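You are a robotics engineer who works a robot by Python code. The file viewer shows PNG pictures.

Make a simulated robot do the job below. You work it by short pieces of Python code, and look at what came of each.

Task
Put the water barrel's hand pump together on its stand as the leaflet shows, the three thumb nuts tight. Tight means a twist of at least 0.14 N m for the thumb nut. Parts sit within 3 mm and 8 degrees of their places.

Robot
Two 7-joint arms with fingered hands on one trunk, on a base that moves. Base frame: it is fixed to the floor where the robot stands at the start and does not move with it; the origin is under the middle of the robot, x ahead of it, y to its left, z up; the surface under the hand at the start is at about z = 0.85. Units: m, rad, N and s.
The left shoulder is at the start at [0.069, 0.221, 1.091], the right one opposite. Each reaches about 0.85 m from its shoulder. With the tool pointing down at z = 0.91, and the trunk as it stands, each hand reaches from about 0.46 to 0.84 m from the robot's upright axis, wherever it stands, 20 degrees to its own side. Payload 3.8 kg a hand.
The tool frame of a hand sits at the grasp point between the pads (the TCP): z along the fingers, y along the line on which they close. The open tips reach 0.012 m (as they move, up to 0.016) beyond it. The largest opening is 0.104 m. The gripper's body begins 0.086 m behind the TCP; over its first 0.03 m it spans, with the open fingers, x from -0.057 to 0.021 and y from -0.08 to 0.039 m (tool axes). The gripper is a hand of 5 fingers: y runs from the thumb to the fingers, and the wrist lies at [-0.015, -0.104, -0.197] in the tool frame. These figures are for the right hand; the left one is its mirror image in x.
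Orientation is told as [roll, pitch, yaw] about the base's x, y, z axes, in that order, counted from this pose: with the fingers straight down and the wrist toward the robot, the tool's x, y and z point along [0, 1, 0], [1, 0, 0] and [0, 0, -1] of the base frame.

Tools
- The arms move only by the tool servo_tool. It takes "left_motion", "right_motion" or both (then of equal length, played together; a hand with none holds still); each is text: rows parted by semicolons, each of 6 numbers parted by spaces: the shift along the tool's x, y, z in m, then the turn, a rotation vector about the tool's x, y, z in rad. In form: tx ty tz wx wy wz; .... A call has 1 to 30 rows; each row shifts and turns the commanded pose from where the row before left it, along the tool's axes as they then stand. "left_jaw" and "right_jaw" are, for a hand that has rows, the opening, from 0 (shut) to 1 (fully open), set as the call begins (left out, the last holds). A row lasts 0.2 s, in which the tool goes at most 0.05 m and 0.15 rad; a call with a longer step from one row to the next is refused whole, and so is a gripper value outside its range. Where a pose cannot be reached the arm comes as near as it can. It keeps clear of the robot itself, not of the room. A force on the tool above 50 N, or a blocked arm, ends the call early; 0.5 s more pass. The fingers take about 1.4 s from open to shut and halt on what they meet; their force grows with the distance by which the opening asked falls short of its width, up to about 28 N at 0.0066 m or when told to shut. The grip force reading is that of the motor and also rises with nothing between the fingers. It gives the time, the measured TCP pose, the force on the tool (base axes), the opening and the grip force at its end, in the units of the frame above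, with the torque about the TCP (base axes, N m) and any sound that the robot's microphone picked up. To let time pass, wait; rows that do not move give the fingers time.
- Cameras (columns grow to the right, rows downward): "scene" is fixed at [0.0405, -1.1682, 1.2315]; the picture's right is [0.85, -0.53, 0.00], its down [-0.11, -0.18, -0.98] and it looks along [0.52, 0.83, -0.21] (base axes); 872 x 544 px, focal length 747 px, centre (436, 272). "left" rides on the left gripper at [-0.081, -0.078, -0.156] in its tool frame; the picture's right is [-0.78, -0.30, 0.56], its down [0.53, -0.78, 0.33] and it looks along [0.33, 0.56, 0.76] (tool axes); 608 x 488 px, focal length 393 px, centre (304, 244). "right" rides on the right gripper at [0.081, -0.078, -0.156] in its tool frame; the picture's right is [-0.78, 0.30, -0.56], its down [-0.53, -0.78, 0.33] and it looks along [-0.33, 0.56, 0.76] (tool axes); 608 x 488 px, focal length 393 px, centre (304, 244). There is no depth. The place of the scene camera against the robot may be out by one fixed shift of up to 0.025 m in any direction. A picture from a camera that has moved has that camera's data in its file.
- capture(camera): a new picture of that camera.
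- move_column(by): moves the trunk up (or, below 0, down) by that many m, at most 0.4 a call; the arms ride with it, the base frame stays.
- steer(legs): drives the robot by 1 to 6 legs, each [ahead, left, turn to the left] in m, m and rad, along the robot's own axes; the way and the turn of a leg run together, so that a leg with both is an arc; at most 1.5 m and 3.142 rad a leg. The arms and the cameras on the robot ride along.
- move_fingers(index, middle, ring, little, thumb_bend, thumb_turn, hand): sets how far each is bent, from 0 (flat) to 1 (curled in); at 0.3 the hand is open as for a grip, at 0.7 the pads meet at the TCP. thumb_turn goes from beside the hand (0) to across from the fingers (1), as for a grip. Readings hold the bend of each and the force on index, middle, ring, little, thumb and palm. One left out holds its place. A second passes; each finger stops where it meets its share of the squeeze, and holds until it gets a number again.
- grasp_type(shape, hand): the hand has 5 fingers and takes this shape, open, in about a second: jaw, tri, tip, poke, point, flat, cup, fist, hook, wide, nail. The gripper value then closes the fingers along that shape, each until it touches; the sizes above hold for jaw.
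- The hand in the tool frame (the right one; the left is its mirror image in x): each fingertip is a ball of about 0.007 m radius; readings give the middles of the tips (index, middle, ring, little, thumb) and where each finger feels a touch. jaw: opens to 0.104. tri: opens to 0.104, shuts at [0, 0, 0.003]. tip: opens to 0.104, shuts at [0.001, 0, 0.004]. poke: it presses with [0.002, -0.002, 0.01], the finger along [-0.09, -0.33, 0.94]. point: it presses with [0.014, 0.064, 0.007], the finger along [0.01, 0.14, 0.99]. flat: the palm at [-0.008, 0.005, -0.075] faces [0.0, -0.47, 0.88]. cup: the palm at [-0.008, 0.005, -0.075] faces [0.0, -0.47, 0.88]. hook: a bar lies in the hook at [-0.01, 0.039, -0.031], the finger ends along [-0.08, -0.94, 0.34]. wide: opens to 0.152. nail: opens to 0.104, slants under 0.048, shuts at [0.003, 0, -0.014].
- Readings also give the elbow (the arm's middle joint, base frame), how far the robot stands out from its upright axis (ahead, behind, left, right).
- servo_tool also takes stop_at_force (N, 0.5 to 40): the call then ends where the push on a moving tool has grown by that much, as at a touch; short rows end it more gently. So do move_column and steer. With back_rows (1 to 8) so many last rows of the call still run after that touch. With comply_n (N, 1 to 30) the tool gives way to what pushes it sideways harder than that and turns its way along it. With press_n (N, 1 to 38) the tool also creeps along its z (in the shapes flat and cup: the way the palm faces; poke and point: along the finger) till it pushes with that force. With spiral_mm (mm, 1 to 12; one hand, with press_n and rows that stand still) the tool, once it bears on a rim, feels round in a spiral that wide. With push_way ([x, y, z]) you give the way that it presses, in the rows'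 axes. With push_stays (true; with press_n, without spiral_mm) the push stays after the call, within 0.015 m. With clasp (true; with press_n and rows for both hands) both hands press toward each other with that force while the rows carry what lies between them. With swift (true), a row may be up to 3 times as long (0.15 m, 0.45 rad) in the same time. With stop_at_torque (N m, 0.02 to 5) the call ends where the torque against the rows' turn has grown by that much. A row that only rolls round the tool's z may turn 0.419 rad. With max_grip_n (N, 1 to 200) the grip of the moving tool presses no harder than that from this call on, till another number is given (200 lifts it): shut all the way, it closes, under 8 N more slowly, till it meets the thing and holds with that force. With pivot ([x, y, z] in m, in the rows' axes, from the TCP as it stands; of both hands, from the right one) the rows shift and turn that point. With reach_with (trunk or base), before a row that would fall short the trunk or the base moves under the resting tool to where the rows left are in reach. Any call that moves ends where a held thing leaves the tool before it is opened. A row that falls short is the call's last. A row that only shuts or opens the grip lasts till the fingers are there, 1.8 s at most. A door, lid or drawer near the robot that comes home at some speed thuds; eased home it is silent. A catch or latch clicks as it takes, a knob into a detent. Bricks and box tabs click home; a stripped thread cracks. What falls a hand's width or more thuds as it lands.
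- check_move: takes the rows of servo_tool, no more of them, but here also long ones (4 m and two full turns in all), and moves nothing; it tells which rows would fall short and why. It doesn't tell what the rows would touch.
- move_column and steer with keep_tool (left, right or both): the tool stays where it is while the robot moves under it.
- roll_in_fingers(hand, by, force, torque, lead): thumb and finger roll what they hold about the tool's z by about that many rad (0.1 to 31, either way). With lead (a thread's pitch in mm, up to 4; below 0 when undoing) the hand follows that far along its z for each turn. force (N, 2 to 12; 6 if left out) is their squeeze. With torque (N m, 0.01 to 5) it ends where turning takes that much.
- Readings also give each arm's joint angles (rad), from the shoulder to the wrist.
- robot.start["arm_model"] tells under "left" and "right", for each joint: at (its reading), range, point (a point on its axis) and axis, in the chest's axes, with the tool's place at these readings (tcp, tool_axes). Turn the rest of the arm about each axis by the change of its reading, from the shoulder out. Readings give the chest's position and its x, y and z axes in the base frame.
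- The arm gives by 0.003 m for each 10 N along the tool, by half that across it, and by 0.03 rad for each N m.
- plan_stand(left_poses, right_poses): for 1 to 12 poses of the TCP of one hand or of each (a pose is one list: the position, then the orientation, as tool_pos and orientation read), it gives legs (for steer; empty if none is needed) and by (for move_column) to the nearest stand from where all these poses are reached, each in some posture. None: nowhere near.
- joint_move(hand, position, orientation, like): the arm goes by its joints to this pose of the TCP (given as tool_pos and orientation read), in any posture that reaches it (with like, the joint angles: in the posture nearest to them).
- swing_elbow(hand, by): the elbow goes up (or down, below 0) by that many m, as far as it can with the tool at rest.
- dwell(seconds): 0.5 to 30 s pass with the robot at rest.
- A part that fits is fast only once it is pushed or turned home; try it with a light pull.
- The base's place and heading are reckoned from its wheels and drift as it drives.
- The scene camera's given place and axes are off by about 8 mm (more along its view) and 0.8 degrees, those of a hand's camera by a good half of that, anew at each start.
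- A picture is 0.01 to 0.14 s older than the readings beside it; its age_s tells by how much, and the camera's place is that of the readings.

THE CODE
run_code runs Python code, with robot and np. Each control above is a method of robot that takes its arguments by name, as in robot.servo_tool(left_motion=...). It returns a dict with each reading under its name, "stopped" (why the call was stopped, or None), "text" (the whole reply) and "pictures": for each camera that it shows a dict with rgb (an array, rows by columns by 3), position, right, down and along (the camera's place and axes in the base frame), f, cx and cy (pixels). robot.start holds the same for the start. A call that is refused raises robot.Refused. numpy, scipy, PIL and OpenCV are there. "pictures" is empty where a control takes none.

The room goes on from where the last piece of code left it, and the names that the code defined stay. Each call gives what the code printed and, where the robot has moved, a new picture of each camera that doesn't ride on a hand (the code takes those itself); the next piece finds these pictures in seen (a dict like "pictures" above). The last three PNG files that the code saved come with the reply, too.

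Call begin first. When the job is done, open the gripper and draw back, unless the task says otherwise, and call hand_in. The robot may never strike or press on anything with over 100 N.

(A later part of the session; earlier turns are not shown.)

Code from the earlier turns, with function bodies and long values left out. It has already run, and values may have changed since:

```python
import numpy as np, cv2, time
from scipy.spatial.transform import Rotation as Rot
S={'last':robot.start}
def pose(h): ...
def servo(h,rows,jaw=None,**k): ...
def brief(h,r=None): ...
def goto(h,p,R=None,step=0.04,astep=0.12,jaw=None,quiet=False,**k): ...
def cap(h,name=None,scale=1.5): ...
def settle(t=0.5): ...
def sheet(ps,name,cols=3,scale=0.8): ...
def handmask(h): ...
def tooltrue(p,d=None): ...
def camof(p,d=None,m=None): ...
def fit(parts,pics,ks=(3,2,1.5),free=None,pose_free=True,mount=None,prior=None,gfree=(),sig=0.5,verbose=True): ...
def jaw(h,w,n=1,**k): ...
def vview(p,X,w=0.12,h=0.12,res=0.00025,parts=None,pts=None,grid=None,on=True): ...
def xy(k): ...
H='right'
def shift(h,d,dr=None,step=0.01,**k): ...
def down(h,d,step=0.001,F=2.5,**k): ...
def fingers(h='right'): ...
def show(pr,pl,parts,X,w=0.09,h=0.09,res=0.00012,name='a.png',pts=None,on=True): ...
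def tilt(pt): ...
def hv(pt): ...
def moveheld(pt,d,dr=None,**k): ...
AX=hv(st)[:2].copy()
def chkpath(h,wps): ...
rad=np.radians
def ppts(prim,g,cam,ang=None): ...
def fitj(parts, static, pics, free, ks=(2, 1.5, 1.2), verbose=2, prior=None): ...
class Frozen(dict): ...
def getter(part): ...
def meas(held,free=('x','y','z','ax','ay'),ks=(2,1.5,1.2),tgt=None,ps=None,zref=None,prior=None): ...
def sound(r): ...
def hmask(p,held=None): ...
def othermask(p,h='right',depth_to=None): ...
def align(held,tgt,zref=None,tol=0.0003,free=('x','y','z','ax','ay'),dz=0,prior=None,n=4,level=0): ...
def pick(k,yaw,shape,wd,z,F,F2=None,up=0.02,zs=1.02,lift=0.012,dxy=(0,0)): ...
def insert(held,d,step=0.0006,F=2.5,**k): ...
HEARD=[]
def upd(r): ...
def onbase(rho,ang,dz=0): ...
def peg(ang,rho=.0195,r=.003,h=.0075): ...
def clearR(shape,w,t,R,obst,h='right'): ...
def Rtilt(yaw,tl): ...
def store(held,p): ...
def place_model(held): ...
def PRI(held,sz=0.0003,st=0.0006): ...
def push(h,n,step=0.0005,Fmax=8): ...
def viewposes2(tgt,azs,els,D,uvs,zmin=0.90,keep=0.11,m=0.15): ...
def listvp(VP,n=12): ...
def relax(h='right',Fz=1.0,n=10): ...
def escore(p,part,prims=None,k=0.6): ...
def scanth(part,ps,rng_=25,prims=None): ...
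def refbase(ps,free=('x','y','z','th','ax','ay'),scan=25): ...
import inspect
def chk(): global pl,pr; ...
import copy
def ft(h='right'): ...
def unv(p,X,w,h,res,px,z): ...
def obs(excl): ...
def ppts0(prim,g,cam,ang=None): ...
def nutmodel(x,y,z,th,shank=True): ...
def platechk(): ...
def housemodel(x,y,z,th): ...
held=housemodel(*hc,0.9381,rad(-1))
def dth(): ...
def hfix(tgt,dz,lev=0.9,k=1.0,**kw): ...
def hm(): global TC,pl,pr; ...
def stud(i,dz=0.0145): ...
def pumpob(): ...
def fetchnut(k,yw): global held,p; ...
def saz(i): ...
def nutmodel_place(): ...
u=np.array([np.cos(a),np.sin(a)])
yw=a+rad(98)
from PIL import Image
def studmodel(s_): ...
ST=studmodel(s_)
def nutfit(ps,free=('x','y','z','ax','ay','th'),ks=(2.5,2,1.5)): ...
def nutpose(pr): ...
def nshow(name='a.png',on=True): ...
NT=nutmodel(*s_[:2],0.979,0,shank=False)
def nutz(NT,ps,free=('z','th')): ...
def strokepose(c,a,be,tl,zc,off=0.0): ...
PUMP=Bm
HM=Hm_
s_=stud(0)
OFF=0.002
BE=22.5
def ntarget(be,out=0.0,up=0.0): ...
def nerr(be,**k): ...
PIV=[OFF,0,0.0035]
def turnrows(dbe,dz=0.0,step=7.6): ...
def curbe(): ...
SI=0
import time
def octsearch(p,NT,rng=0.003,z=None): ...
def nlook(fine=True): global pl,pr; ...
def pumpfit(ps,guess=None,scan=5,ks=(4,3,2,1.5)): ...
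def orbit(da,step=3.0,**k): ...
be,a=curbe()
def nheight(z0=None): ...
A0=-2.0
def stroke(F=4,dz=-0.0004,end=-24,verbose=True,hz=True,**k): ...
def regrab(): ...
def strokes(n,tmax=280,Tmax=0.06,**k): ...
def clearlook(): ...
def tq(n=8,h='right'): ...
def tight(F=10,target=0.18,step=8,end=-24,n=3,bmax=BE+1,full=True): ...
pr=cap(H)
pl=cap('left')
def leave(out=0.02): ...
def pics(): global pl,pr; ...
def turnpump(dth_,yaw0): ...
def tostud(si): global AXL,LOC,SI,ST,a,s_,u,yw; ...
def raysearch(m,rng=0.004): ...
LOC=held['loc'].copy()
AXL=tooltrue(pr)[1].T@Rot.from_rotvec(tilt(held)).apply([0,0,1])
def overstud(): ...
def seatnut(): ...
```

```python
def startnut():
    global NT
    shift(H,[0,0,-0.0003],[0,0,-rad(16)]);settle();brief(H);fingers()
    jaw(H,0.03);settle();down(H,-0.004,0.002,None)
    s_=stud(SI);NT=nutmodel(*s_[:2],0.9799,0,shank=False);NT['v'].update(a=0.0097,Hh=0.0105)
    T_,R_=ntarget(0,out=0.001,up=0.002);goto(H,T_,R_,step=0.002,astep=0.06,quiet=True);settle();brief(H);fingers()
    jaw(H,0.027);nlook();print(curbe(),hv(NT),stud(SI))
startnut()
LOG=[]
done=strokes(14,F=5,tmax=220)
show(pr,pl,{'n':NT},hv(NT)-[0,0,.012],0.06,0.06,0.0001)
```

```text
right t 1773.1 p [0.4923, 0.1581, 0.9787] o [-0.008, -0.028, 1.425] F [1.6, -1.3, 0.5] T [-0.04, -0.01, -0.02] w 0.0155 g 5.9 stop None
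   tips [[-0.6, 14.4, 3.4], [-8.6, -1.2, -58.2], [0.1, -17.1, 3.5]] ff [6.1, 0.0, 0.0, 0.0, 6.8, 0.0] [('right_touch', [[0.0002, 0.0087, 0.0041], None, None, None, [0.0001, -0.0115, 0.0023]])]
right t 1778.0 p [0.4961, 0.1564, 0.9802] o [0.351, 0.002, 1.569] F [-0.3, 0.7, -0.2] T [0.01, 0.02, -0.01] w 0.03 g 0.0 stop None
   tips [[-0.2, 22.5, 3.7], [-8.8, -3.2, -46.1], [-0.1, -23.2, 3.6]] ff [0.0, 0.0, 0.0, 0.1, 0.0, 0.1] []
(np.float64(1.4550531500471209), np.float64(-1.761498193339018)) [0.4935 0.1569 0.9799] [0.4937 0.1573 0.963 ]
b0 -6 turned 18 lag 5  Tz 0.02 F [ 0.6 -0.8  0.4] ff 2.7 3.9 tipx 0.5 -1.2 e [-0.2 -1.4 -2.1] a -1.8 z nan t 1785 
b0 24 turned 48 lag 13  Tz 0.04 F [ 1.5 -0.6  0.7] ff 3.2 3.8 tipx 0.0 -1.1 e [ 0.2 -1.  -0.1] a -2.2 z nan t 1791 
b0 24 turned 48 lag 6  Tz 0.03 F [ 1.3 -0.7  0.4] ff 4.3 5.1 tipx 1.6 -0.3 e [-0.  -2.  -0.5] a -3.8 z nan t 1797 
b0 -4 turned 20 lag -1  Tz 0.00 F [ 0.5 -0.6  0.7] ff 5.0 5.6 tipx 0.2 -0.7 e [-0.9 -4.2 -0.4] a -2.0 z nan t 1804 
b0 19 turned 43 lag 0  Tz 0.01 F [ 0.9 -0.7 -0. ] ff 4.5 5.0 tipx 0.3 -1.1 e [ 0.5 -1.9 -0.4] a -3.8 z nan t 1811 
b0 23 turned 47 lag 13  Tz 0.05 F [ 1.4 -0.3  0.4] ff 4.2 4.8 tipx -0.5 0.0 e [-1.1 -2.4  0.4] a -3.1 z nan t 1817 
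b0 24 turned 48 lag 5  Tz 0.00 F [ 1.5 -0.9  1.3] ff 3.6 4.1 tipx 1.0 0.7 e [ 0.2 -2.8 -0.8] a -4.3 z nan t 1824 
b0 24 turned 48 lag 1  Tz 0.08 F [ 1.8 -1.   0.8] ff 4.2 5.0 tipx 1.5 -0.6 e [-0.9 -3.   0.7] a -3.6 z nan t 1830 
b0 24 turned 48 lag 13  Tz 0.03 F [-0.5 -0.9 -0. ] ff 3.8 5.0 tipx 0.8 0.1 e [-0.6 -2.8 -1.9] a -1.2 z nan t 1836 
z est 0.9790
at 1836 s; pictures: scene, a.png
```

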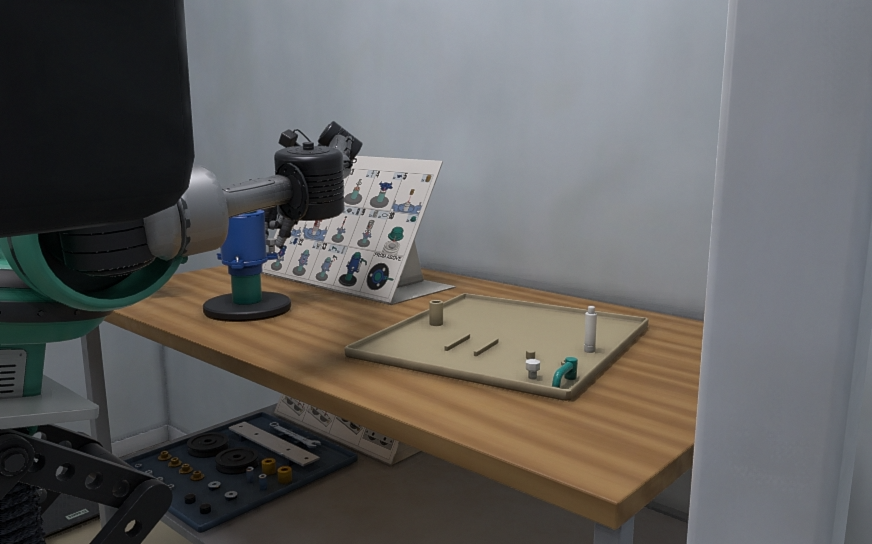

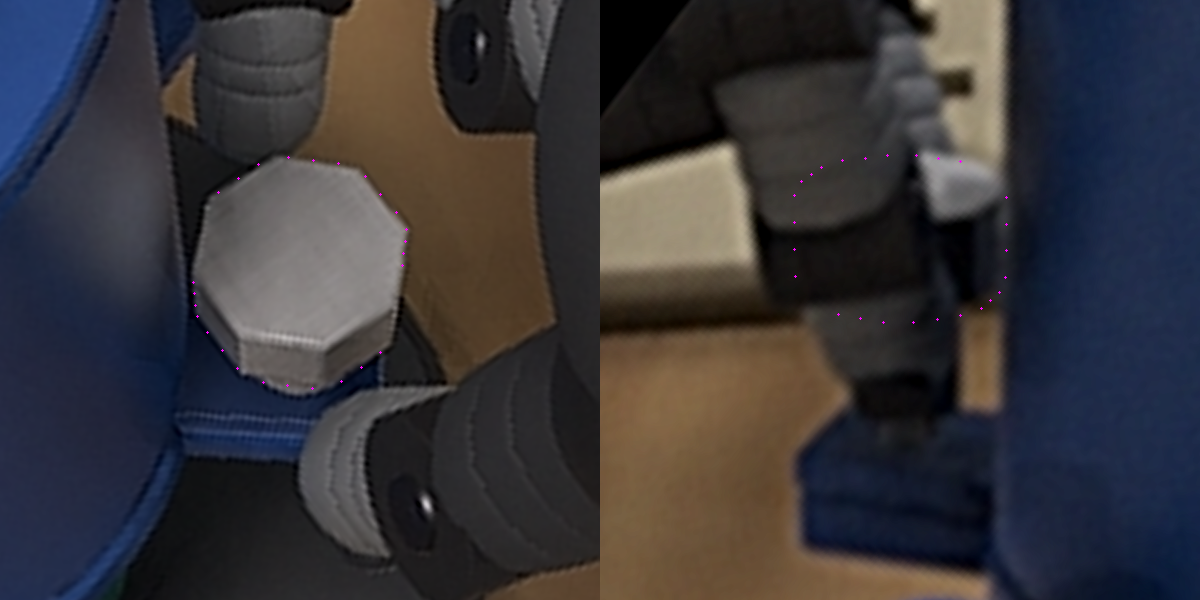

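```python
def strokes(n,tmax=280,Tmax=0.06,**k):
    t0_=time.time()
    for i in range(n):
        lag,tz,st=stroke(hz=False,verbose=False,**k)
        NT['v']['z']-=0.0008*max(0,LOG[-1][0]-lag)/360
        print('%.0f/%.0f/%.2f'%LOG[-1][:3],end='  ')
        if st or (len(LOG)>1 and min(LOG[-1][2],LOG[-2][2])>Tmax): print('END torque/stop',st);break
        if np.linalg.norm(nerr(BE)[0])>0.006: print('END drift');break
        if time.time()-t0_>tmax: break
    print('\nz est %.4f turns %.2f a %.1f'%(NT['v']['z'],sum(l[0]-l[1] for l in LOG)/360,curbe()[1]))
strokes(16,F=5,tmax=400)
```

```text
21/-2/0.03  44/10/0.00  48/10/0.01  17/-1/0.01  44/7/0.05  48/13/0.04  18/-1/0.00  43/15/0.03  16/-6/0.02  42/14/0.01  48/7/0.02  17/-1/0.01  43/4/0.03  
z est 0.9782 turns 1.92 a -3.0
at 1924 s; pictures: scene
```

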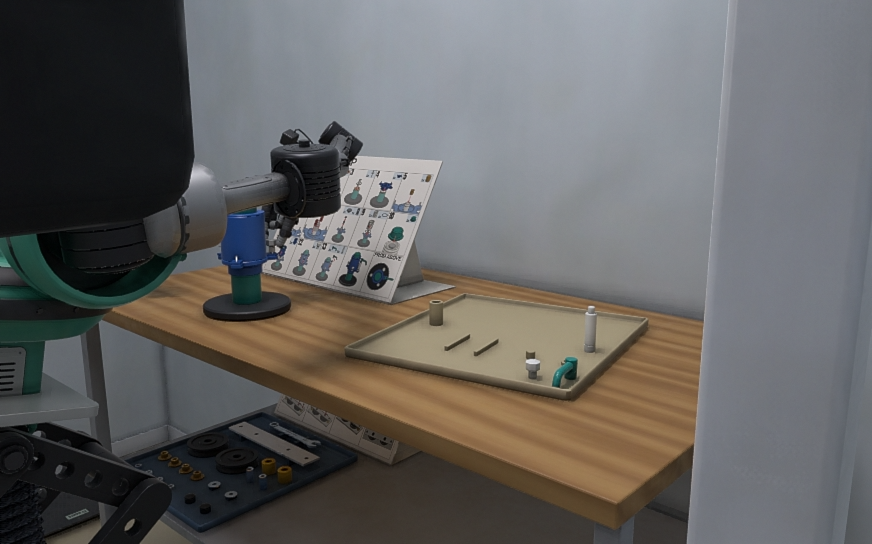

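```python
strokes(18,F=5,tmax=500)
```

```text
48/4/0.01  48/13/0.00  48/6/0.03  16/-7/0.05  40/4/0.00  48/11/0.06  48/9/0.03  19/-4/0.01  41/15/-0.01  48/7/-0.01  19/-0/-0.01  45/11/0.02  48/18/-0.03  24/16/0.02  
z est 0.9772 turns 3.13 a -3.5
at 2023 s; pictures: scene
```

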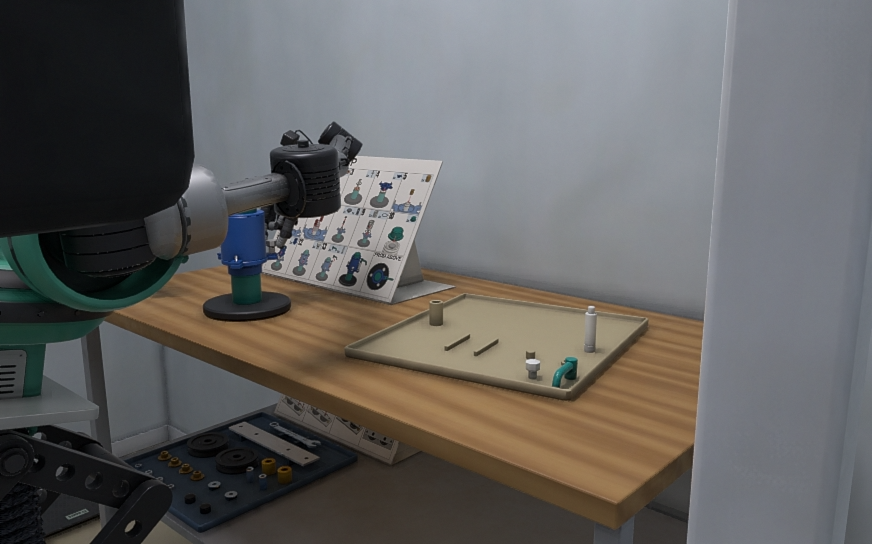

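```python
clearlook()
```

```text
[0.4937 0.1559 0.9778] [0.4939 0.1566 0.963 ] (np.float64(-3.230829006901928), np.float64(-3.0227795896788594))
at 2026 s; pictures: scene, b.png
```

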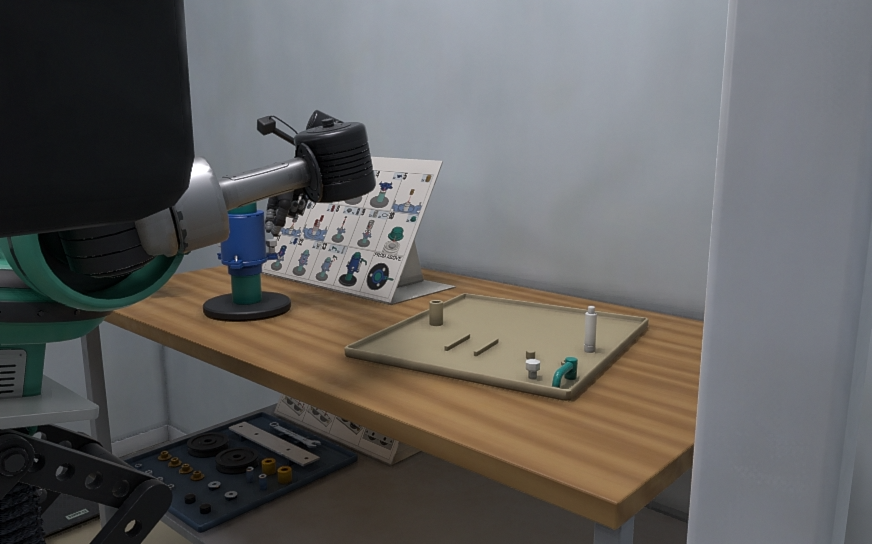

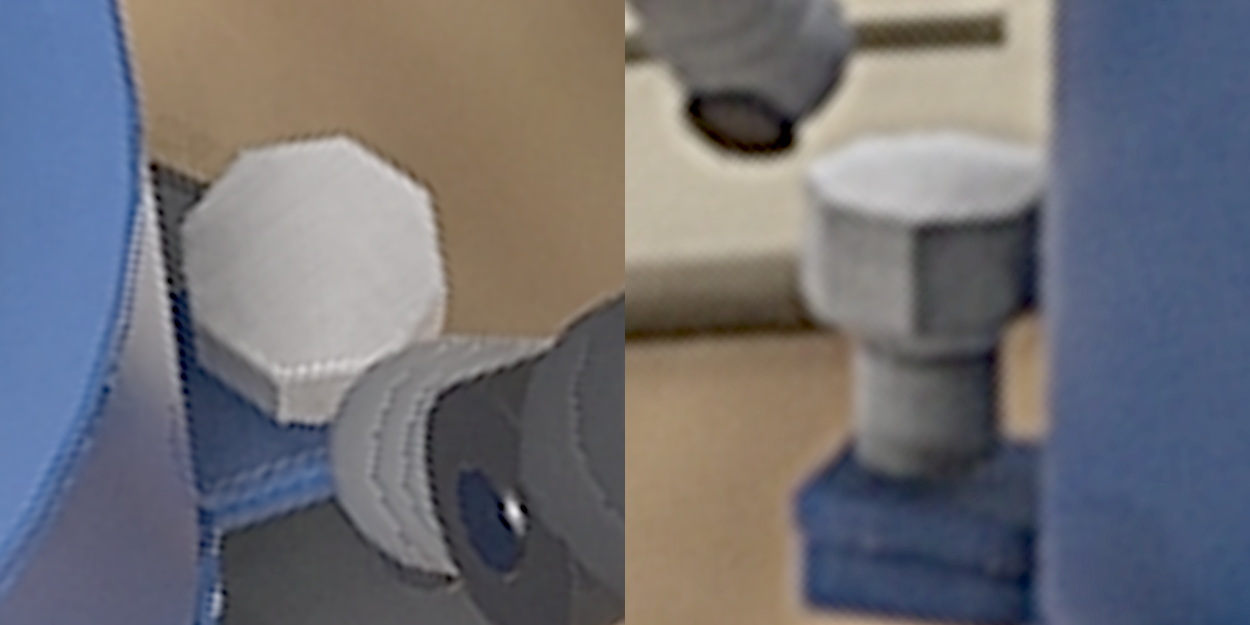

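```python
regrab()
strokes(14,F=6,tmax=480,Tmax=0.05)
```

```text
48/7/0.00  19/-3/0.03  41/6/0.01  48/2/0.02  48/16/0.00  16/-3/0.03  46/9/0.01  48/15/0.03  19/-4/0.04  42/12/0.02  48/16/0.05  26/-17/0.07  26/-21/0.07  END torque/stop None

z est 0.9768 turns 4.35 a -2.2
at 2121 s; pictures: scene
```

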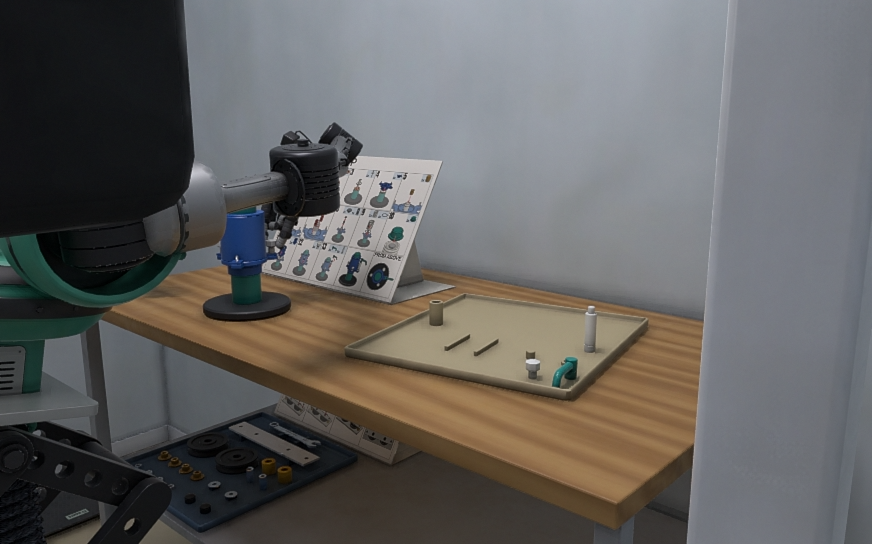

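```python
def setoff(o):
    global OFF,PIV
    OFF=o;PIV=[o,0,0.0035]
def tight(F=15,target=0.18,step=7,end=-21,n=3,bmax=21):
    setoff(0.0003)
    be,a=curbe();th=np.degrees(NT['v']['th']/.05)
    ph=28-((28-(th-a-90))%45);b0=min(ph+12,bmax)
    e,er=nerr(b0);shift(H,e,er,step=0.003);settle()
    nlook();e,er=nerr(b0)
    if np.linalg.norm(e)>0.0007: shift(H,e,er,step=0.003)
    servo(H,[np.zeros(6)],jaw=0,max_grip_n=5);servo(H,[np.zeros(6)]*5,jaw=0,max_grip_n=F)
    b=b0;Tz=0;th0=np.degrees(NT['v']['th']/.05);a0=curbe()[1];print('start b0 %.0f flats at %.0f'%(b0,ph));Tm=0
    ur=np.array([np.cos(rad(a0)),np.sin(rad(a0)),0]);ut=np.array([-ur[1],ur[0],0])
    while b>end+0.5:
        d=min(step,b-end);rows=turnrows(-d);sh=pose(H)[1].T@ut*0.052*rad(np.clip(A0-a0+2,0,4))*d/42
        r=servo(H,[rw+np.r_[sh/len(rows),0,0,0] for rw in rows],pivot=PIV);b-=d
        T,Fm,sd=tq(n);Tz=T[2]
        if Tz>target-0.015: T2,Fm,sd=tq(8);Tz=(T[2]*n+T2[2]*8)/(n+8)
        r=S['last'];tp=np.array(r[H+'_fingertips'])*1000;tc=r.get(H+'_touch');Tm=max(Tm,Tz)
        if not tc or tc[0] is None or tc[4] is None: print('lost');break
        c0,c4=np.array(tc[0])*1000,np.array(tc[4])*1000
        print('  b %.0f Tz %.3f Fr %.1f Ft %.1f Fz %.1f ff %s tipx %.1f %.1f touch %s %s'%(b,Tz,Fm@ur,Fm@ut,Fm[2],np.array(r[H+'_finger forces'])[[0,4]],tp[0,0],tp[4,0],c0.round(0),c4.round(0)))
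        if Tz>=target or r['stopped']: break
        if abs(Fm@ur)>3.5: print('radial force');break
    reached=Tz>=target;b1=b
    if Tz>0.06:
        bk=min(Tz/0.18*10,20-b);servo(H,turnrows(bk),pivot=PIV);b+=bk
    servo(H,[np.zeros(6)]+turnrows(12-b),jaw=0.027/0.104,pivot=PIV)
    nlook();a1=curbe()[1];print('nut turned on the stud (mod 45) %.0f of %.0f'%((th0-np.degrees(NT['v']['th']/.05)+(a1-a0)+8)%45-8,b0-b1),'a %.1f'%a1)
    return reached,Tm
t0_=time.time()
for i in range(4):
    ok,Tz=tight(F=14,target=0.18,n=2)
    if ok or time.time()-t0_>300: break
print(ok,Tz,HEARD[-1:])
```

```text
start b0 13 flats at 1
  b 6 Tz 0.045 Fr 0.2 Ft -1.0 Fz -0.0 ff [12.5 13.7] tipx 0.5 -1.5 touch [0. 9. 4.] [ -0. -12.   3.]
  b -1 Tz 0.070 Fr 0.9 Ft -1.5 Fz -0.1 ff [12.6 14.6] tipx 1.0 -1.0 touch [-0.  9.  4.] [  1. -12.   3.]
  b -8 Tz 0.055 Fr 0.6 Ft -1.8 Fz 0.8 ff [13.  14.8] tipx 0.0 -1.0 touch [-0. 10.  4.] [  0. -12.   4.]
  b -15 Tz 0.060 Fr 1.8 Ft -1.8 Fz 0.7 ff [11.9 13.9] tipx 0.0 -0.8 touch [0. 9. 4.] [  0. -10.   3.]
  b -21 Tz -0.015 Fr 1.9 Ft 1.0 Fz 0.3 ff [12.2 12.1] tipx 0.9 0.9 touch [1. 9. 4.] [  2. -11.   3.]
nut turned on the stud (mod 45) 16 of 34 a -0.8
start b0 -2 flats at -14
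  b -9 Tz 0.025 Fr 0.6 Ft -1.5 Fz 0.6 ff [11.6 12.7] tipx 1.2 0.1 touch [1. 9. 3.] [  0. -12.   2.]
  b -16 Tz 0.070 Fr 0.1 Ft -1.6 Fz -0.1 ff [12.8 12.9] tipx 0.2 0.5 touch [0. 9. 4.] [ -1. -11.   2.]
  b -21 Tz 0.095 Fr 0.3 Ft -1.6 Fz 0.2 ff [12.9 12.9] tipx 0.2 0.5 touch [-1. 10.  4.] [ -2. -11.   3.]
nut turned on the stud (mod 45) 3 of 19 a -4.5
start b0 21 flats at 25
  b 14 Tz 0.025 Fr -0.3 Ft -0.8 Fz 0.1 ff [12.9 12.8] tipx 1.4 -1.3 touch [ 0. 10.  3.] [ -1. -11.   2.]
  b 7 Tz 0.105 Fr -1.7 Ft -1.9 Fz -0.1 ff [13.3 13.6] tipx 1.4 -1.8 touch [ 0. 10.  3.] [ -1. -10.   2.]
  b 0 Tz 0.095 Fr 0.1 Ft -2.1 Fz 0.0 ff [12.5 13. ] tipx 1.4 0.2 touch [ 1. 10.  4.] [ -0. -11.   4.]
  b -7 Tz 0.130 Fr -0.2 Ft -2.6 Fz 0.1 ff [13.1 13.8] tipx 1.4 2.3 touch [ 1. 10.  5.] [  1. -10.   1.]
  b -14 Tz 0.145 Fr 1.2 Ft -2.0 Fz 1.3 ff [12.2 13. ] tipx 1.4 0.2 touch [ 1. 10.  4.] [  1. -10.   2.]
lost
nut turned on the stud (mod 45) 22 of 42 a -8.7
start b0 15 flats at 3
lost
nut turned on the stud (mod 45) 4 of 7 a -15.0
False 0 [(644.5, 'heard: snap')]
at 2176 s; pictures: scene
```

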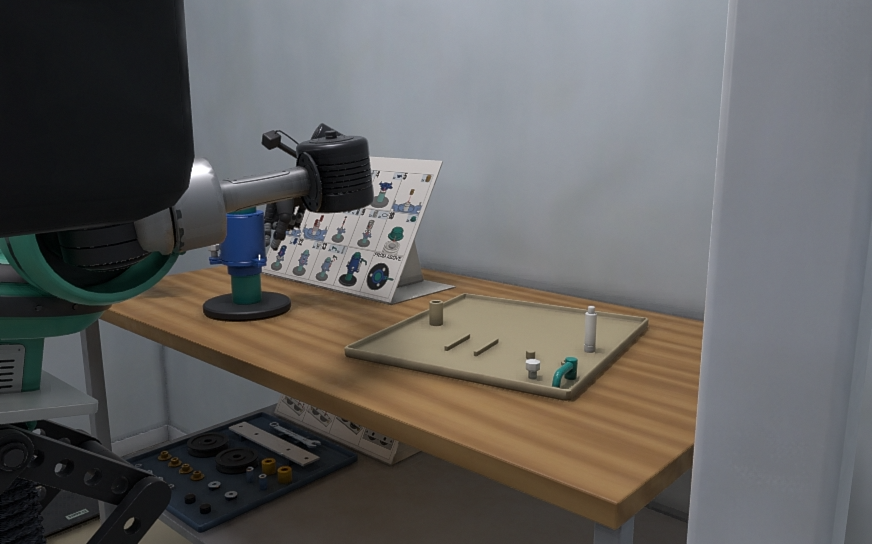

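```python
brief(H);fingers();pics()
show(pr,pl,{'p':PUMP,'n':NT},np.array([*AX[:2],0.975]),w=0.18,h=0.18,res=0.00026)
```

```text
right t 2176.4 p [0.4902, 0.1487, 0.9762] o [0.354, 0.0, 1.587] F [-1.0, 0.2, 1.3] T [0.01, 0.0, -0.02] w 0.0252 g 0.0 stop None
   tips [[0.2, 20.8, 3.4], [-8.8, -4.6, -48.0], [0.3, -22.7, 2.6]] ff [0.0, 0.0, 0.0, 0.1, 0.0, 0.1] []
at 2176 s; pictures: a.png
```

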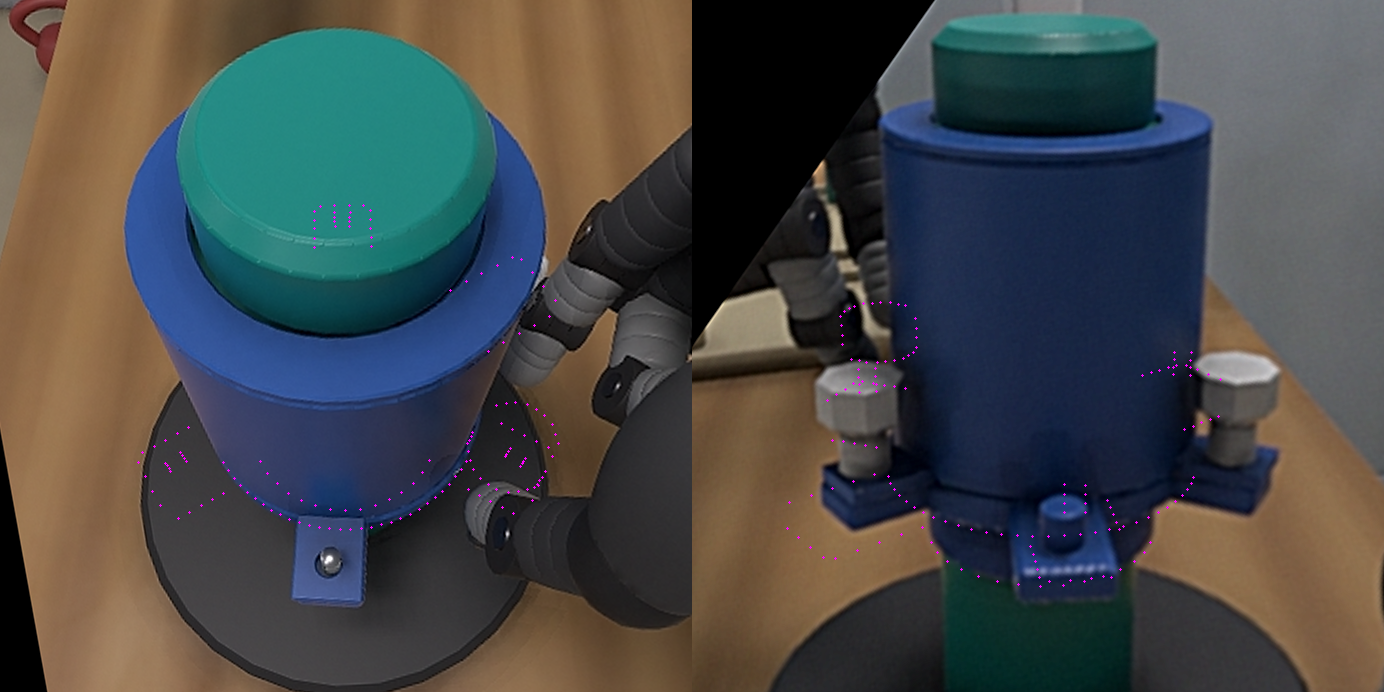

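```python
leave()
pumpfit(pics(),guess=106,scan=14)
turnpump(lambda th:63-th,1.6)
show(pr,pl,{'h':HM,'p':PUMP},np.array([*AX[:2],0.975]),w=0.16,h=0.17,res=0.00023)
```

```text
base off [-1.04  0.78] housing off [-2.07  0.14] th 104.08
   base off [-0.85  0.52] housing off [-2.12 -0.2 ] th 104.21
   tips [[9.5, 36.3, 3.9], [-8.8, 36.1, 4.3], [0.6, -51.1, 2.6]] ff [0.0, 0.1, 0.0, 0.1, 0.0, 0.0] []
right t 2195.4 p [0.4438, 0.1586, 1.0323] o [-0.001, -0.007, 0.885] F [2.0, 2.6, 1.4] T [0.16, -0.16, 0.03] w 0.0734 g 5.9 stop None
   tips [[9.4, 37.8, 4.1], [-8.8, 36.1, 4.3], [-0.6, -46.9, 4.7]] ff [0.0, 0.0, 0.0, 0.2, 0.0, 0.0] []
   base off [-0.78 -0.27] housing off [-2.16  0.16] th 69.40
at 2200 s; pictures: scene, a.png
```

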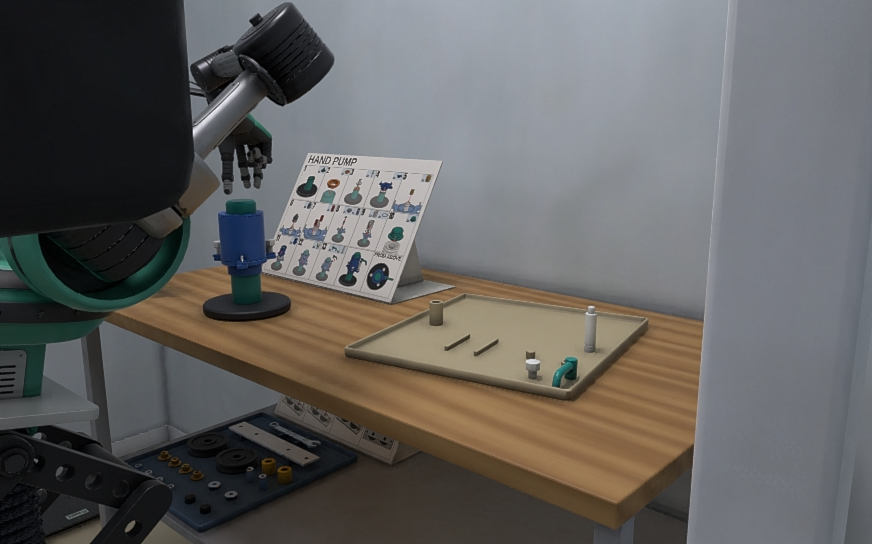

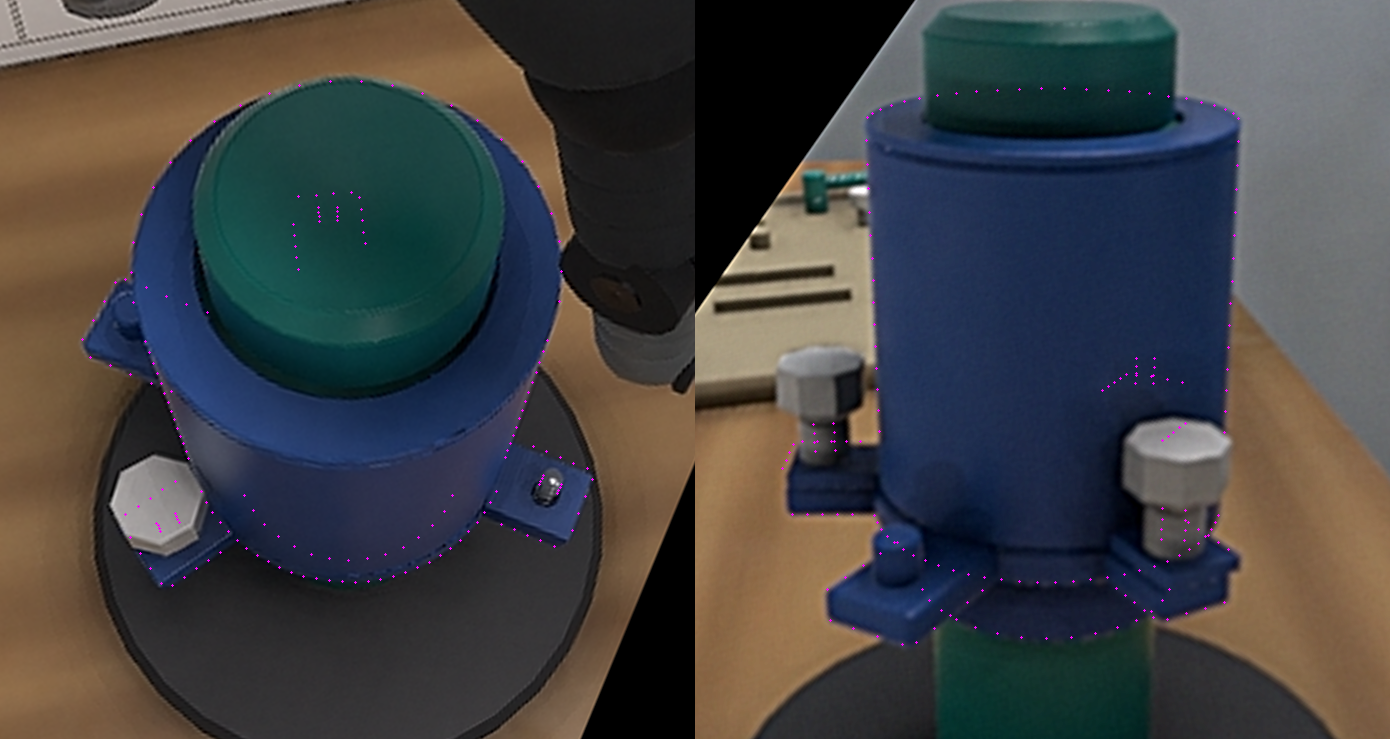

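```python
def tonut(si,ztop=0.9768):
    global SI,NT
    SI=si;s_=stud(si);NT=nutmodel(*s_[:2],ztop,0,shank=False);NT['v'].update(a=0.0097,Hh=0.0105)
    t,R=pose(H);goto(H,[*t[:2],1.095],R,step=0.015,quiet=True)
    if S['last'][H+'_shape']!='tip': upd(robot.grasp_type(shape='tip',hand=H))
    T_,R_=ntarget(0,out=0.015)
    print(chkpath(H,[([*T_[:2],1.095],R_),(T_,R_),ntarget(21),ntarget(-20)]))
    goto(H,[*T_[:2],1.095],R_,step=0.02,astep=0.1,quiet=True,jaw=0.032/0.104,max_grip_n=20)
    r=goto(H,T_+[0,0,0.022],R_,step=0.008,quiet=True,stop_at_force=3);settle()
    nlook();N,X=nheight();print(X,stud(si))
    e,er=nerr(0,up=0.018);shift(H,e,er,step=0.004);settle()
    nlook();e,er=nerr(0,up=0.018);shift(H,e,er,step=0.004)
    r=down(H,0.018,0.002,2);jaw(H,0.027);settle();brief(H);fingers();nlook();print(curbe(),nerr(0)[0]*1000)
def slipang():
    p=cap(H);p['mask']=hmask(p);N=copy.deepcopy(NT);t,R=tooltrue(p);c=t+R@np.array(PIV);N['v'].update(x=c[0],y=c[1])
    octsearch(p,N);yaw=np.degrees(np.arctan2(R[1,1],R[0,1]));th=np.degrees(N['v']['th']/.05)
    return (th-yaw+22.5)%45-22.5,th,(hv(N)-c)@R*1000,p,N
def tight(F=22,target=0.18,step=7,end=-17,n=2,bmax=20):
    setoff(0.0005)
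    be,a=curbe();th=np.degrees(NT['v']['th']/.05)
    ph=27-((27-(th-a-90))%45);b0=min(ph+(6 if ph>0 else 12),bmax)
    e,er=nerr(b0);shift(H,e,er,step=0.003);settle()
    nlook();e,er=nerr(b0)
    if np.linalg.norm(e)>0.0007: shift(H,e,er,step=0.003)
    servo(H,[np.zeros(6)],jaw=0,max_grip_n=5);servo(H,[np.zeros(6)]*5,jaw=0,max_grip_n=F)
    b=b0;Tz=0;th0=np.degrees(NT['v']['th']/.05);a0=curbe()[1];print('start b0 %.0f flats at %.0f'%(b0,ph));Tm=0
    ur=np.array([np.cos(rad(a0)),np.sin(rad(a0)),0]);ut=np.array([-ur[1],ur[0],0]);lost=False
    while b>end+0.5:
        d=min(step if Tz<0.15 else 5,b-end);rows=turnrows(-d);sh=pose(H)[1].T@ut*0.052*rad(np.clip(A0-a0+2,-3,3))*d/42
        r=servo(H,[rw+np.r_[sh/len(rows),0,0,0] for rw in rows],pivot=PIV);b-=d
        T,Fm,sd=tq(n);Tz=(T[2]*n+r[H+'_torque'][2])/(n+1)
        if Tz>target-0.012: T2,Fm,sd=tq(6);Tz=(Tz*(n+1)+T2[2]*6)/(n+7)
        r=S['last'];tp=np.array(r[H+'_fingertips'])*1000;tc=r.get(H+'_touch');Tm=max(Tm,Tz)
        if not tc or tc[0] is None or tc[4] is None: print('lost');lost=True;break
        c0,c4=np.array(tc[0])*1000,np.array(tc[4])*1000;sl,thn,dd,p,N=slipang()
        print('  b %.0f Tz %.3f Fr %.1f Ft %.1f Fz %.1f ff %s tipx %.1f %.1f touchx %.0f %.0f ahead %.0f nut %.0f off %s'%(b,Tz,Fm@ur,Fm@ut,Fm[2],np.array(r[H+'_finger forces'])[[0,4]],tp[0,0],tp[4,0],c0[0],c4[0],sl,thn,dd[:2].round(1)))
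        if Tz>=target or r['stopped']: break
        if abs(Fm@ur)>3.5: print('radial force');break
        if sl>15: print('near corner');break
    reached=Tz>=target;b1=b
    if not lost: sheet([vview(p,hv(N)-[0,0,.005],0.06,0.06,0.0001,{'n':N})],'c.png',1,1)
    if Tz>0.06 and not lost:
        bk=min(Tz/0.18*9,20-b);servo(H,turnrows(bk),pivot=PIV);b+=bk
    servo(H,[np.zeros(6)]+turnrows(10-b),jaw=0.027/0.104,pivot=PIV)
    nlook();a1=curbe()[1];print('nut turned on the stud (mod 45) %.0f of %.0f'%((th0-np.degrees(NT['v']['th']/.05)+(a1-a0)+8)%45-8,b0-b1),'a %.1f'%a1)
    return reached,Tm,lost
setoff(0.0005);tonut(1)
print(tight())
```

```text
every row is in reach
[0.4929 0.1659 0.9768] [0.4928 0.166  0.963 ]
right t 2216.0 p [0.4931, 0.1653, 0.9737] o [0.348, 0.002, 1.724] F [-0.7, -0.8, -1.1] T [0.02, -0.02, 0.01] w 0.0263 g 0.1 stop None
   tips [[1.5, 21.3, 3.9], [-9.2, -3.6, -47.5], [0.1, -21.5, 3.2]] ff [0.1, 0.1, 0.0, 0.1, 0.1, 0.1] []
(np.float64(0.7776629147910228), np.float64(7.9849783431117585)) [-0.2316 -0.8706  0.8038]
start b0 10 flats at -2
  b 3 Tz 0.047 Fr 0.1 Ft -0.5 Fz 0.2 ff [10.4 10.5] tipx 0.5 -1.1 touchx -1 -1 ahead -4 nut 7 off [0.2 0.6]
  b -4 Tz 0.033 Fr -0.4 Ft -1.1 Fz 0.6 ff [13.8 13.8] tipx 0.3 0.5 touchx -1 -1 ahead -4 nut 0 off [ 0.7 -0. ]
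  b -11 Tz 0.083 Fr -1.2 Ft -1.5 Fz -0.2 ff [21.  21.8] tipx 0.3 0.5 touchx -0 -0 ahead -4 nut 38 off [-0.   1.3]
  b -17 Tz 0.063 Fr -0.6 Ft -0.8 Fz 0.1 ff [21.3 21.7] tipx 0.3 0.3 touchx -0 -2 ahead -3 nut 33 off [-0.4  0.7]
nut turned on the stud (mod 45) 10 of 27 a 4.6
(np.False_, np.float64(0.08333333333333333), False)
at 2231 s; pictures: scene, c.png
```

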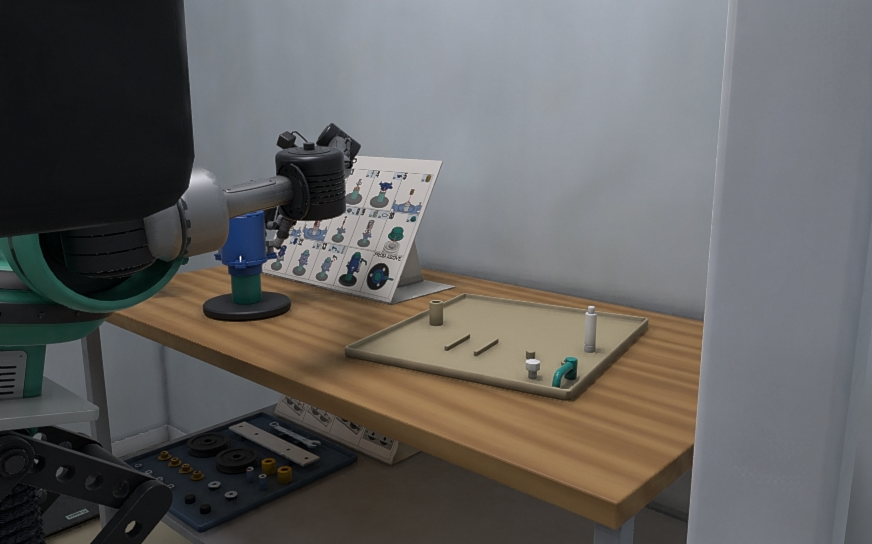

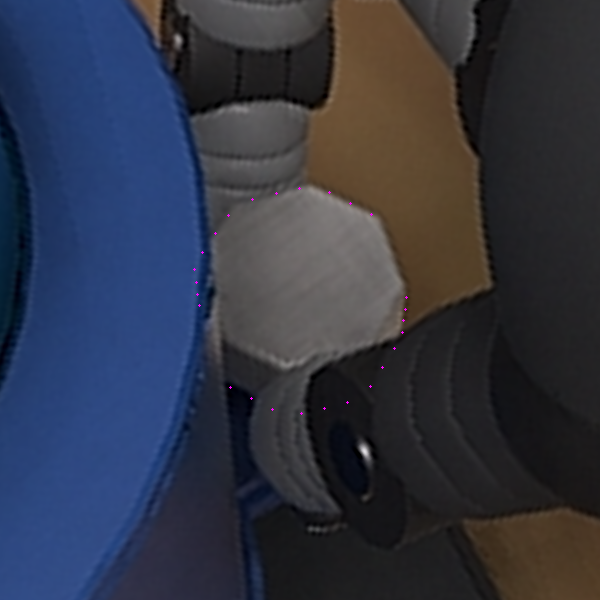

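```python
src=inspect.getsource(tight).replace("servo(H,[np.zeros(6)],jaw=0,max_grip_n=5);servo(H,[np.zeros(6)]*5,jaw=0,max_grip_n=F)","servo(H,[np.zeros(6)],jaw=0,max_grip_n=9);servo(H,[np.zeros(6)]*5,jaw=0,max_grip_n=F);[settle(1.0) for _ in range(3) if min(np.array(S['last'][H+'_finger forces'])[[0,4]])<0.85*F]")
TIGHTSRC=src;exec(src)
t0_=time.time()
for i in range(4):
    ok,Tz,lost=tight()
    if ok or lost or time.time()-t0_>300: break
print(ok,Tz,HEARD[-1:])
```

```text
start b0 1 flats at -11
  b -6 Tz 0.040 Fr -1.1 Ft -0.5 Fz -0.0 ff [20.8 21.6] tipx -0.1 -1.4 touchx 1 -2 ahead -10 nut 34 off [ 1.5 -1. ]
  b -13 Tz 0.083 Fr -1.4 Ft -1.7 Fz 0.0 ff [19.2 20.7] tipx 1.2 -0.1 touchx 1 0 ahead -10 nut 27 off [ 1.9 -1.4]
  b -17 Tz 0.093 Fr 0.2 Ft -1.4 Fz -0.2 ff [20.7 22.2] tipx -0.3 1.3 touchx 1 1 ahead -12 nut 21 off [ 2.5 -1.2]
nut turned on the stud (mod 45) 1 of 18 a 1.8
start b0 20 flats at 26
  b 13 Tz 0.090 Fr -0.3 Ft -1.3 Fz -0.0 ff [20.1 21.7] tipx 1.4 0.3 touchx 0 0 ahead 10 nut 26 off [ 1.4 -1.5]
  b 6 Tz 0.127 Fr 0.4 Ft -2.6 Fz -0.1 ff [19.6 22. ] tipx 1.4 -1.0 touchx 1 -1 ahead 10 nut 18 off [ 1.6 -1.6]
  b -1 Tz 0.127 Fr 0.5 Ft -2.4 Fz 0.4 ff [19.3 21.4] tipx 1.4 0.0 touchx 0 0 ahead 11 nut 12 off [ 2.  -1.2]
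  b -8 Tz 0.103 Fr 1.5 Ft -2.7 Fz 0.4 ff [19.2 21.4] tipx 1.4 0.0 touchx 1 1 ahead 19 nut 14 off [ 2.3 -1.1]
near corner
nut turned on the stud (mod 45) 11 of 28 a -2.1
start b0 14 flats at 8
  b 7 Tz 0.013 Fr 0.1 Ft -0.8 Fz 0.8 ff [21.3 21.8] tipx 0.5 -2.6 touchx -1 -0 ahead -6 nut 0 off [ 1.8 -2.2]
  b 0 Tz 0.133 Fr 0.8 Ft -2.2 Fz 1.6 ff [21.1 23.8] tipx 1.2 -2.4 touchx -0 -2 ahead 3 nut 2 off [ 1.1 -2.4]
  b -7 Tz 0.150 Fr 1.1 Ft -2.7 Fz 1.0 ff [21.7 24.4] tipx 1.2 -1.4 touchx 0 -1 ahead 3 nut 39 off [ 1.7 -2.8]
  b -12 Tz 0.153 Fr 1.1 Ft -2.9 Fz 1.0 ff [21.8 24.3] tipx 1.2 -1.4 touchx 0 -0 ahead -5 nut 27 off [ 1.6 -2.8]
  b -17 Tz 0.140 Fr 1.5 Ft -3.1 Fz 0.5 ff [21.2 23.6] tipx 2.3 0.6 touchx 2 1 ahead -5 nut 21 off [ 2.7 -1.7]
nut turned on the stud (mod 45) 20 of 31 a -3.6
start b0 -0 flats at -12
  b -7 Tz 0.020 Fr -0.1 Ft -0.7 Fz -0.2 ff [20.6 21.4] tipx -0.5 -0.8 touchx -1 -1 ahead -4 nut 30 off [ 1.2 -1.3]
  b -14 Tz 0.113 Fr -0.8 Ft -2.2 Fz 0.1 ff [20.3 22.8] tipx -0.5 -1.8 touchx -0 -1 ahead -6 nut 21 off [ 0.6 -1.3]
  b -17 Tz 0.160 Fr -0.4 Ft -2.7 Fz 0.5 ff [19.3 22.3] tipx -0.5 -0.4 touchx 0 0 ahead -2 nut 22 off [ 1.5 -1.6]
nut turned on the stud (mod 45) 3 of 17 a -4.2
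False 0.16000000000000003 [(644.5, 'heard: snap')]
at 2284 s; pictures: scene, c.png
```

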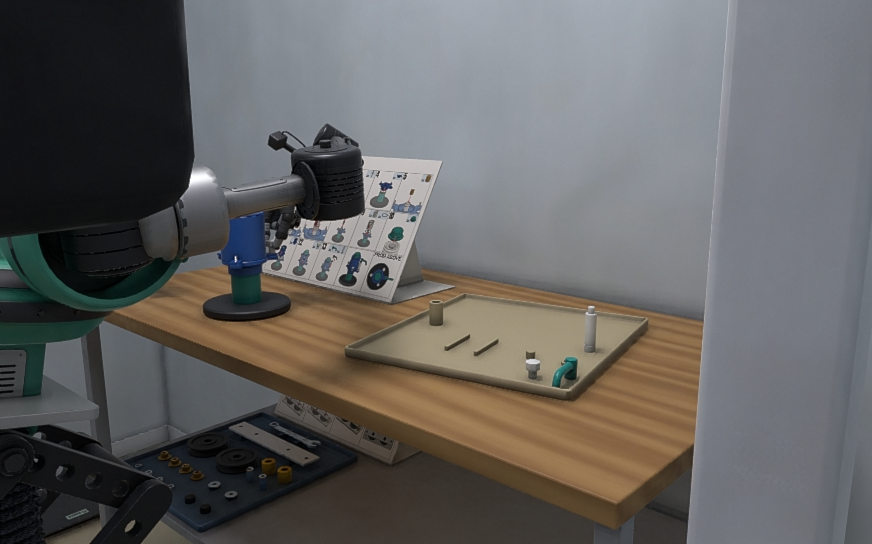

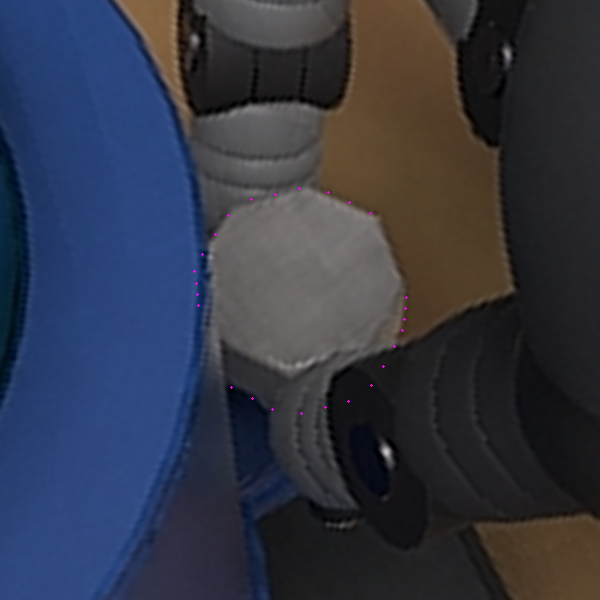

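```python
t0_=time.time()
for i in range(4):
    ok,Tz,lost=tight(F=24,target=0.19)
    if ok or lost or time.time()-t0_>300: break
print(ok,Tz,HEARD[-1:])
```

```text
start b0 -1 flats at -13
  b -8 Tz 0.050 Fr -1.1 Ft -1.1 Fz -0.0 ff [22.2 23.3] tipx 1.9 0.6 touchx 1 -2 ahead -6 nut 27 off [ 1.  -1.2]
  b -15 Tz 0.120 Fr -0.4 Ft -2.3 Fz -0.0 ff [21.7 24.4] tipx 0.2 -0.7 touchx 0 -1 ahead -2 nut 24 off [ 0.7 -1.1]
  b -17 Tz 0.157 Fr 0.2 Ft -2.9 Fz 0.4 ff [21.9 24.5] tipx 0.1 0.0 touchx 0 0 ahead -3 nut 21 off [ 1.5 -0.6]
nut turned on the stud (mod 45) 4 of 16 a -5.6
start b0 -2 flats at -14
  b -9 Tz 0.060 Fr -0.6 Ft -0.9 Fz 0.2 ff [21.7 22.2] tipx 1.0 -0.3 touchx -0 -0 ahead -9 nut 22 off [ 0.3 -1.7]
  b -16 Tz 0.097 Fr -1.0 Ft -2.3 Fz -0.1 ff [22.8 24.3] tipx 1.1 -1.2 touchx 0 -0 ahead -11 nut 14 off [ 0.5 -1.9]
  b -17 Tz 0.133 Fr -0.9 Ft -2.9 Fz 0.5 ff [20.5 23.5] tipx 0.0 0.8 touchx 1 0 ahead -4 nut 20 off [ 1.1 -2.1]
nut turned on the stud (mod 45) 1 of 15 a -6.1
start b0 -1 flats at -13
  b -8 Tz 0.083 Fr -0.2 Ft -2.3 Fz 0.9 ff [22.1 24.3] tipx -0.7 -1.5 touchx -0 -1 ahead -10 nut 21 off [ 0.7 -0.6]
  b -15 Tz 0.100 Fr -0.1 Ft -1.4 Fz 0.9 ff [21.7 23.5] tipx 1.5 -0.8 touchx 0 -2 ahead -5 nut 20 off [ 1.3 -0.9]
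  b -17 Tz 0.153 Fr 1.2 Ft -2.7 Fz 0.7 ff [22.1 24.4] tipx 1.5 -2.1 touchx -0 -2 ahead -3 nut 20 off [ 0.8 -0.3]
nut turned on the stud (mod 45) 3 of 16 a -5.7
start b0 -4 flats at -16
  b -11 Tz 0.013 Fr -0.1 Ft -0.5 Fz 0.1 ff [22.2 22.2] tipx 0.7 -0.7 touchx 0 -3 ahead -10 nut 18 off [ 0.1 -1.8]
  b -17 Tz 0.153 Fr -1.3 Ft -2.5 Fz 0.3 ff [23.7 24.9] tipx 0.8 -1.2 touchx -1 -1 ahead -9 nut 14 off [-0.2 -2. ]
nut turned on the stud (mod 45) 3 of 13 a -9.3
False 0.15333333333333335 [(644.5, 'heard: snap')]
at 2333 s; pictures: scene, c.png
```

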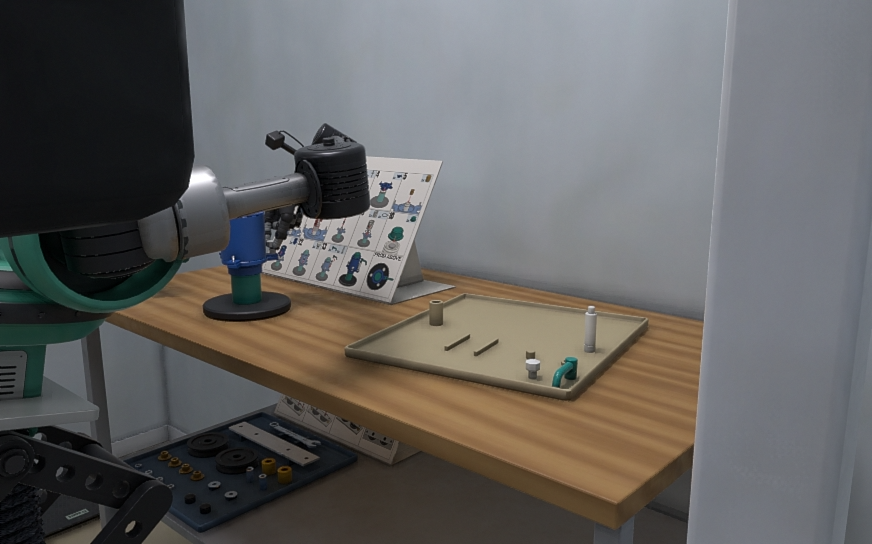

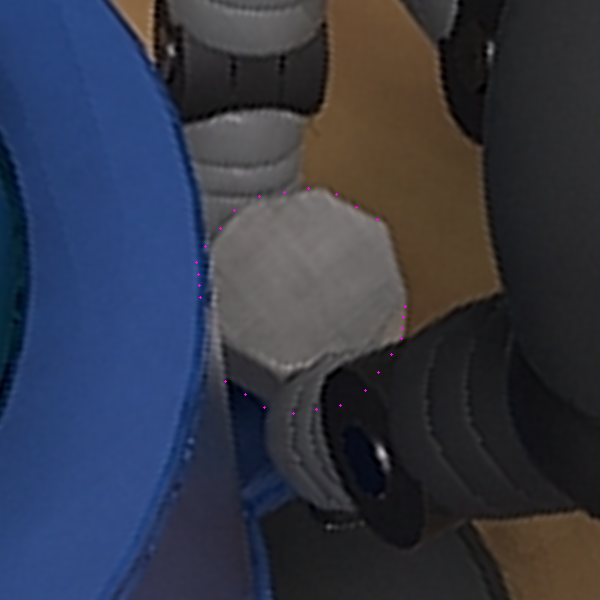

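```python
import inspect
TIGHTSRC=TIGHTSRC.replace("ph=27-((27-(th-a-90))%45)","ph=wrap-((wrap-(th-a-90))%45)").replace("n=2,bmax=20):","n=2,bmax=20,wrap=27):")
exec(TIGHTSRC,globals())
nlook();be,a=curbe();th=np.degrees(NT['v']['th']/.05);print(be,a,th,31-((31-(th-a-90))%45))
sheet([vview(pr,hv(NT)-[0,0,.005],0.08,0.08,0.00015,{'n':NT})],'c.png',1,1)
```

```text
13.161570388111784 -9.285437857076523 22.951448715766958 -12.763113427156526
at 2333 s; pictures: c.png
```

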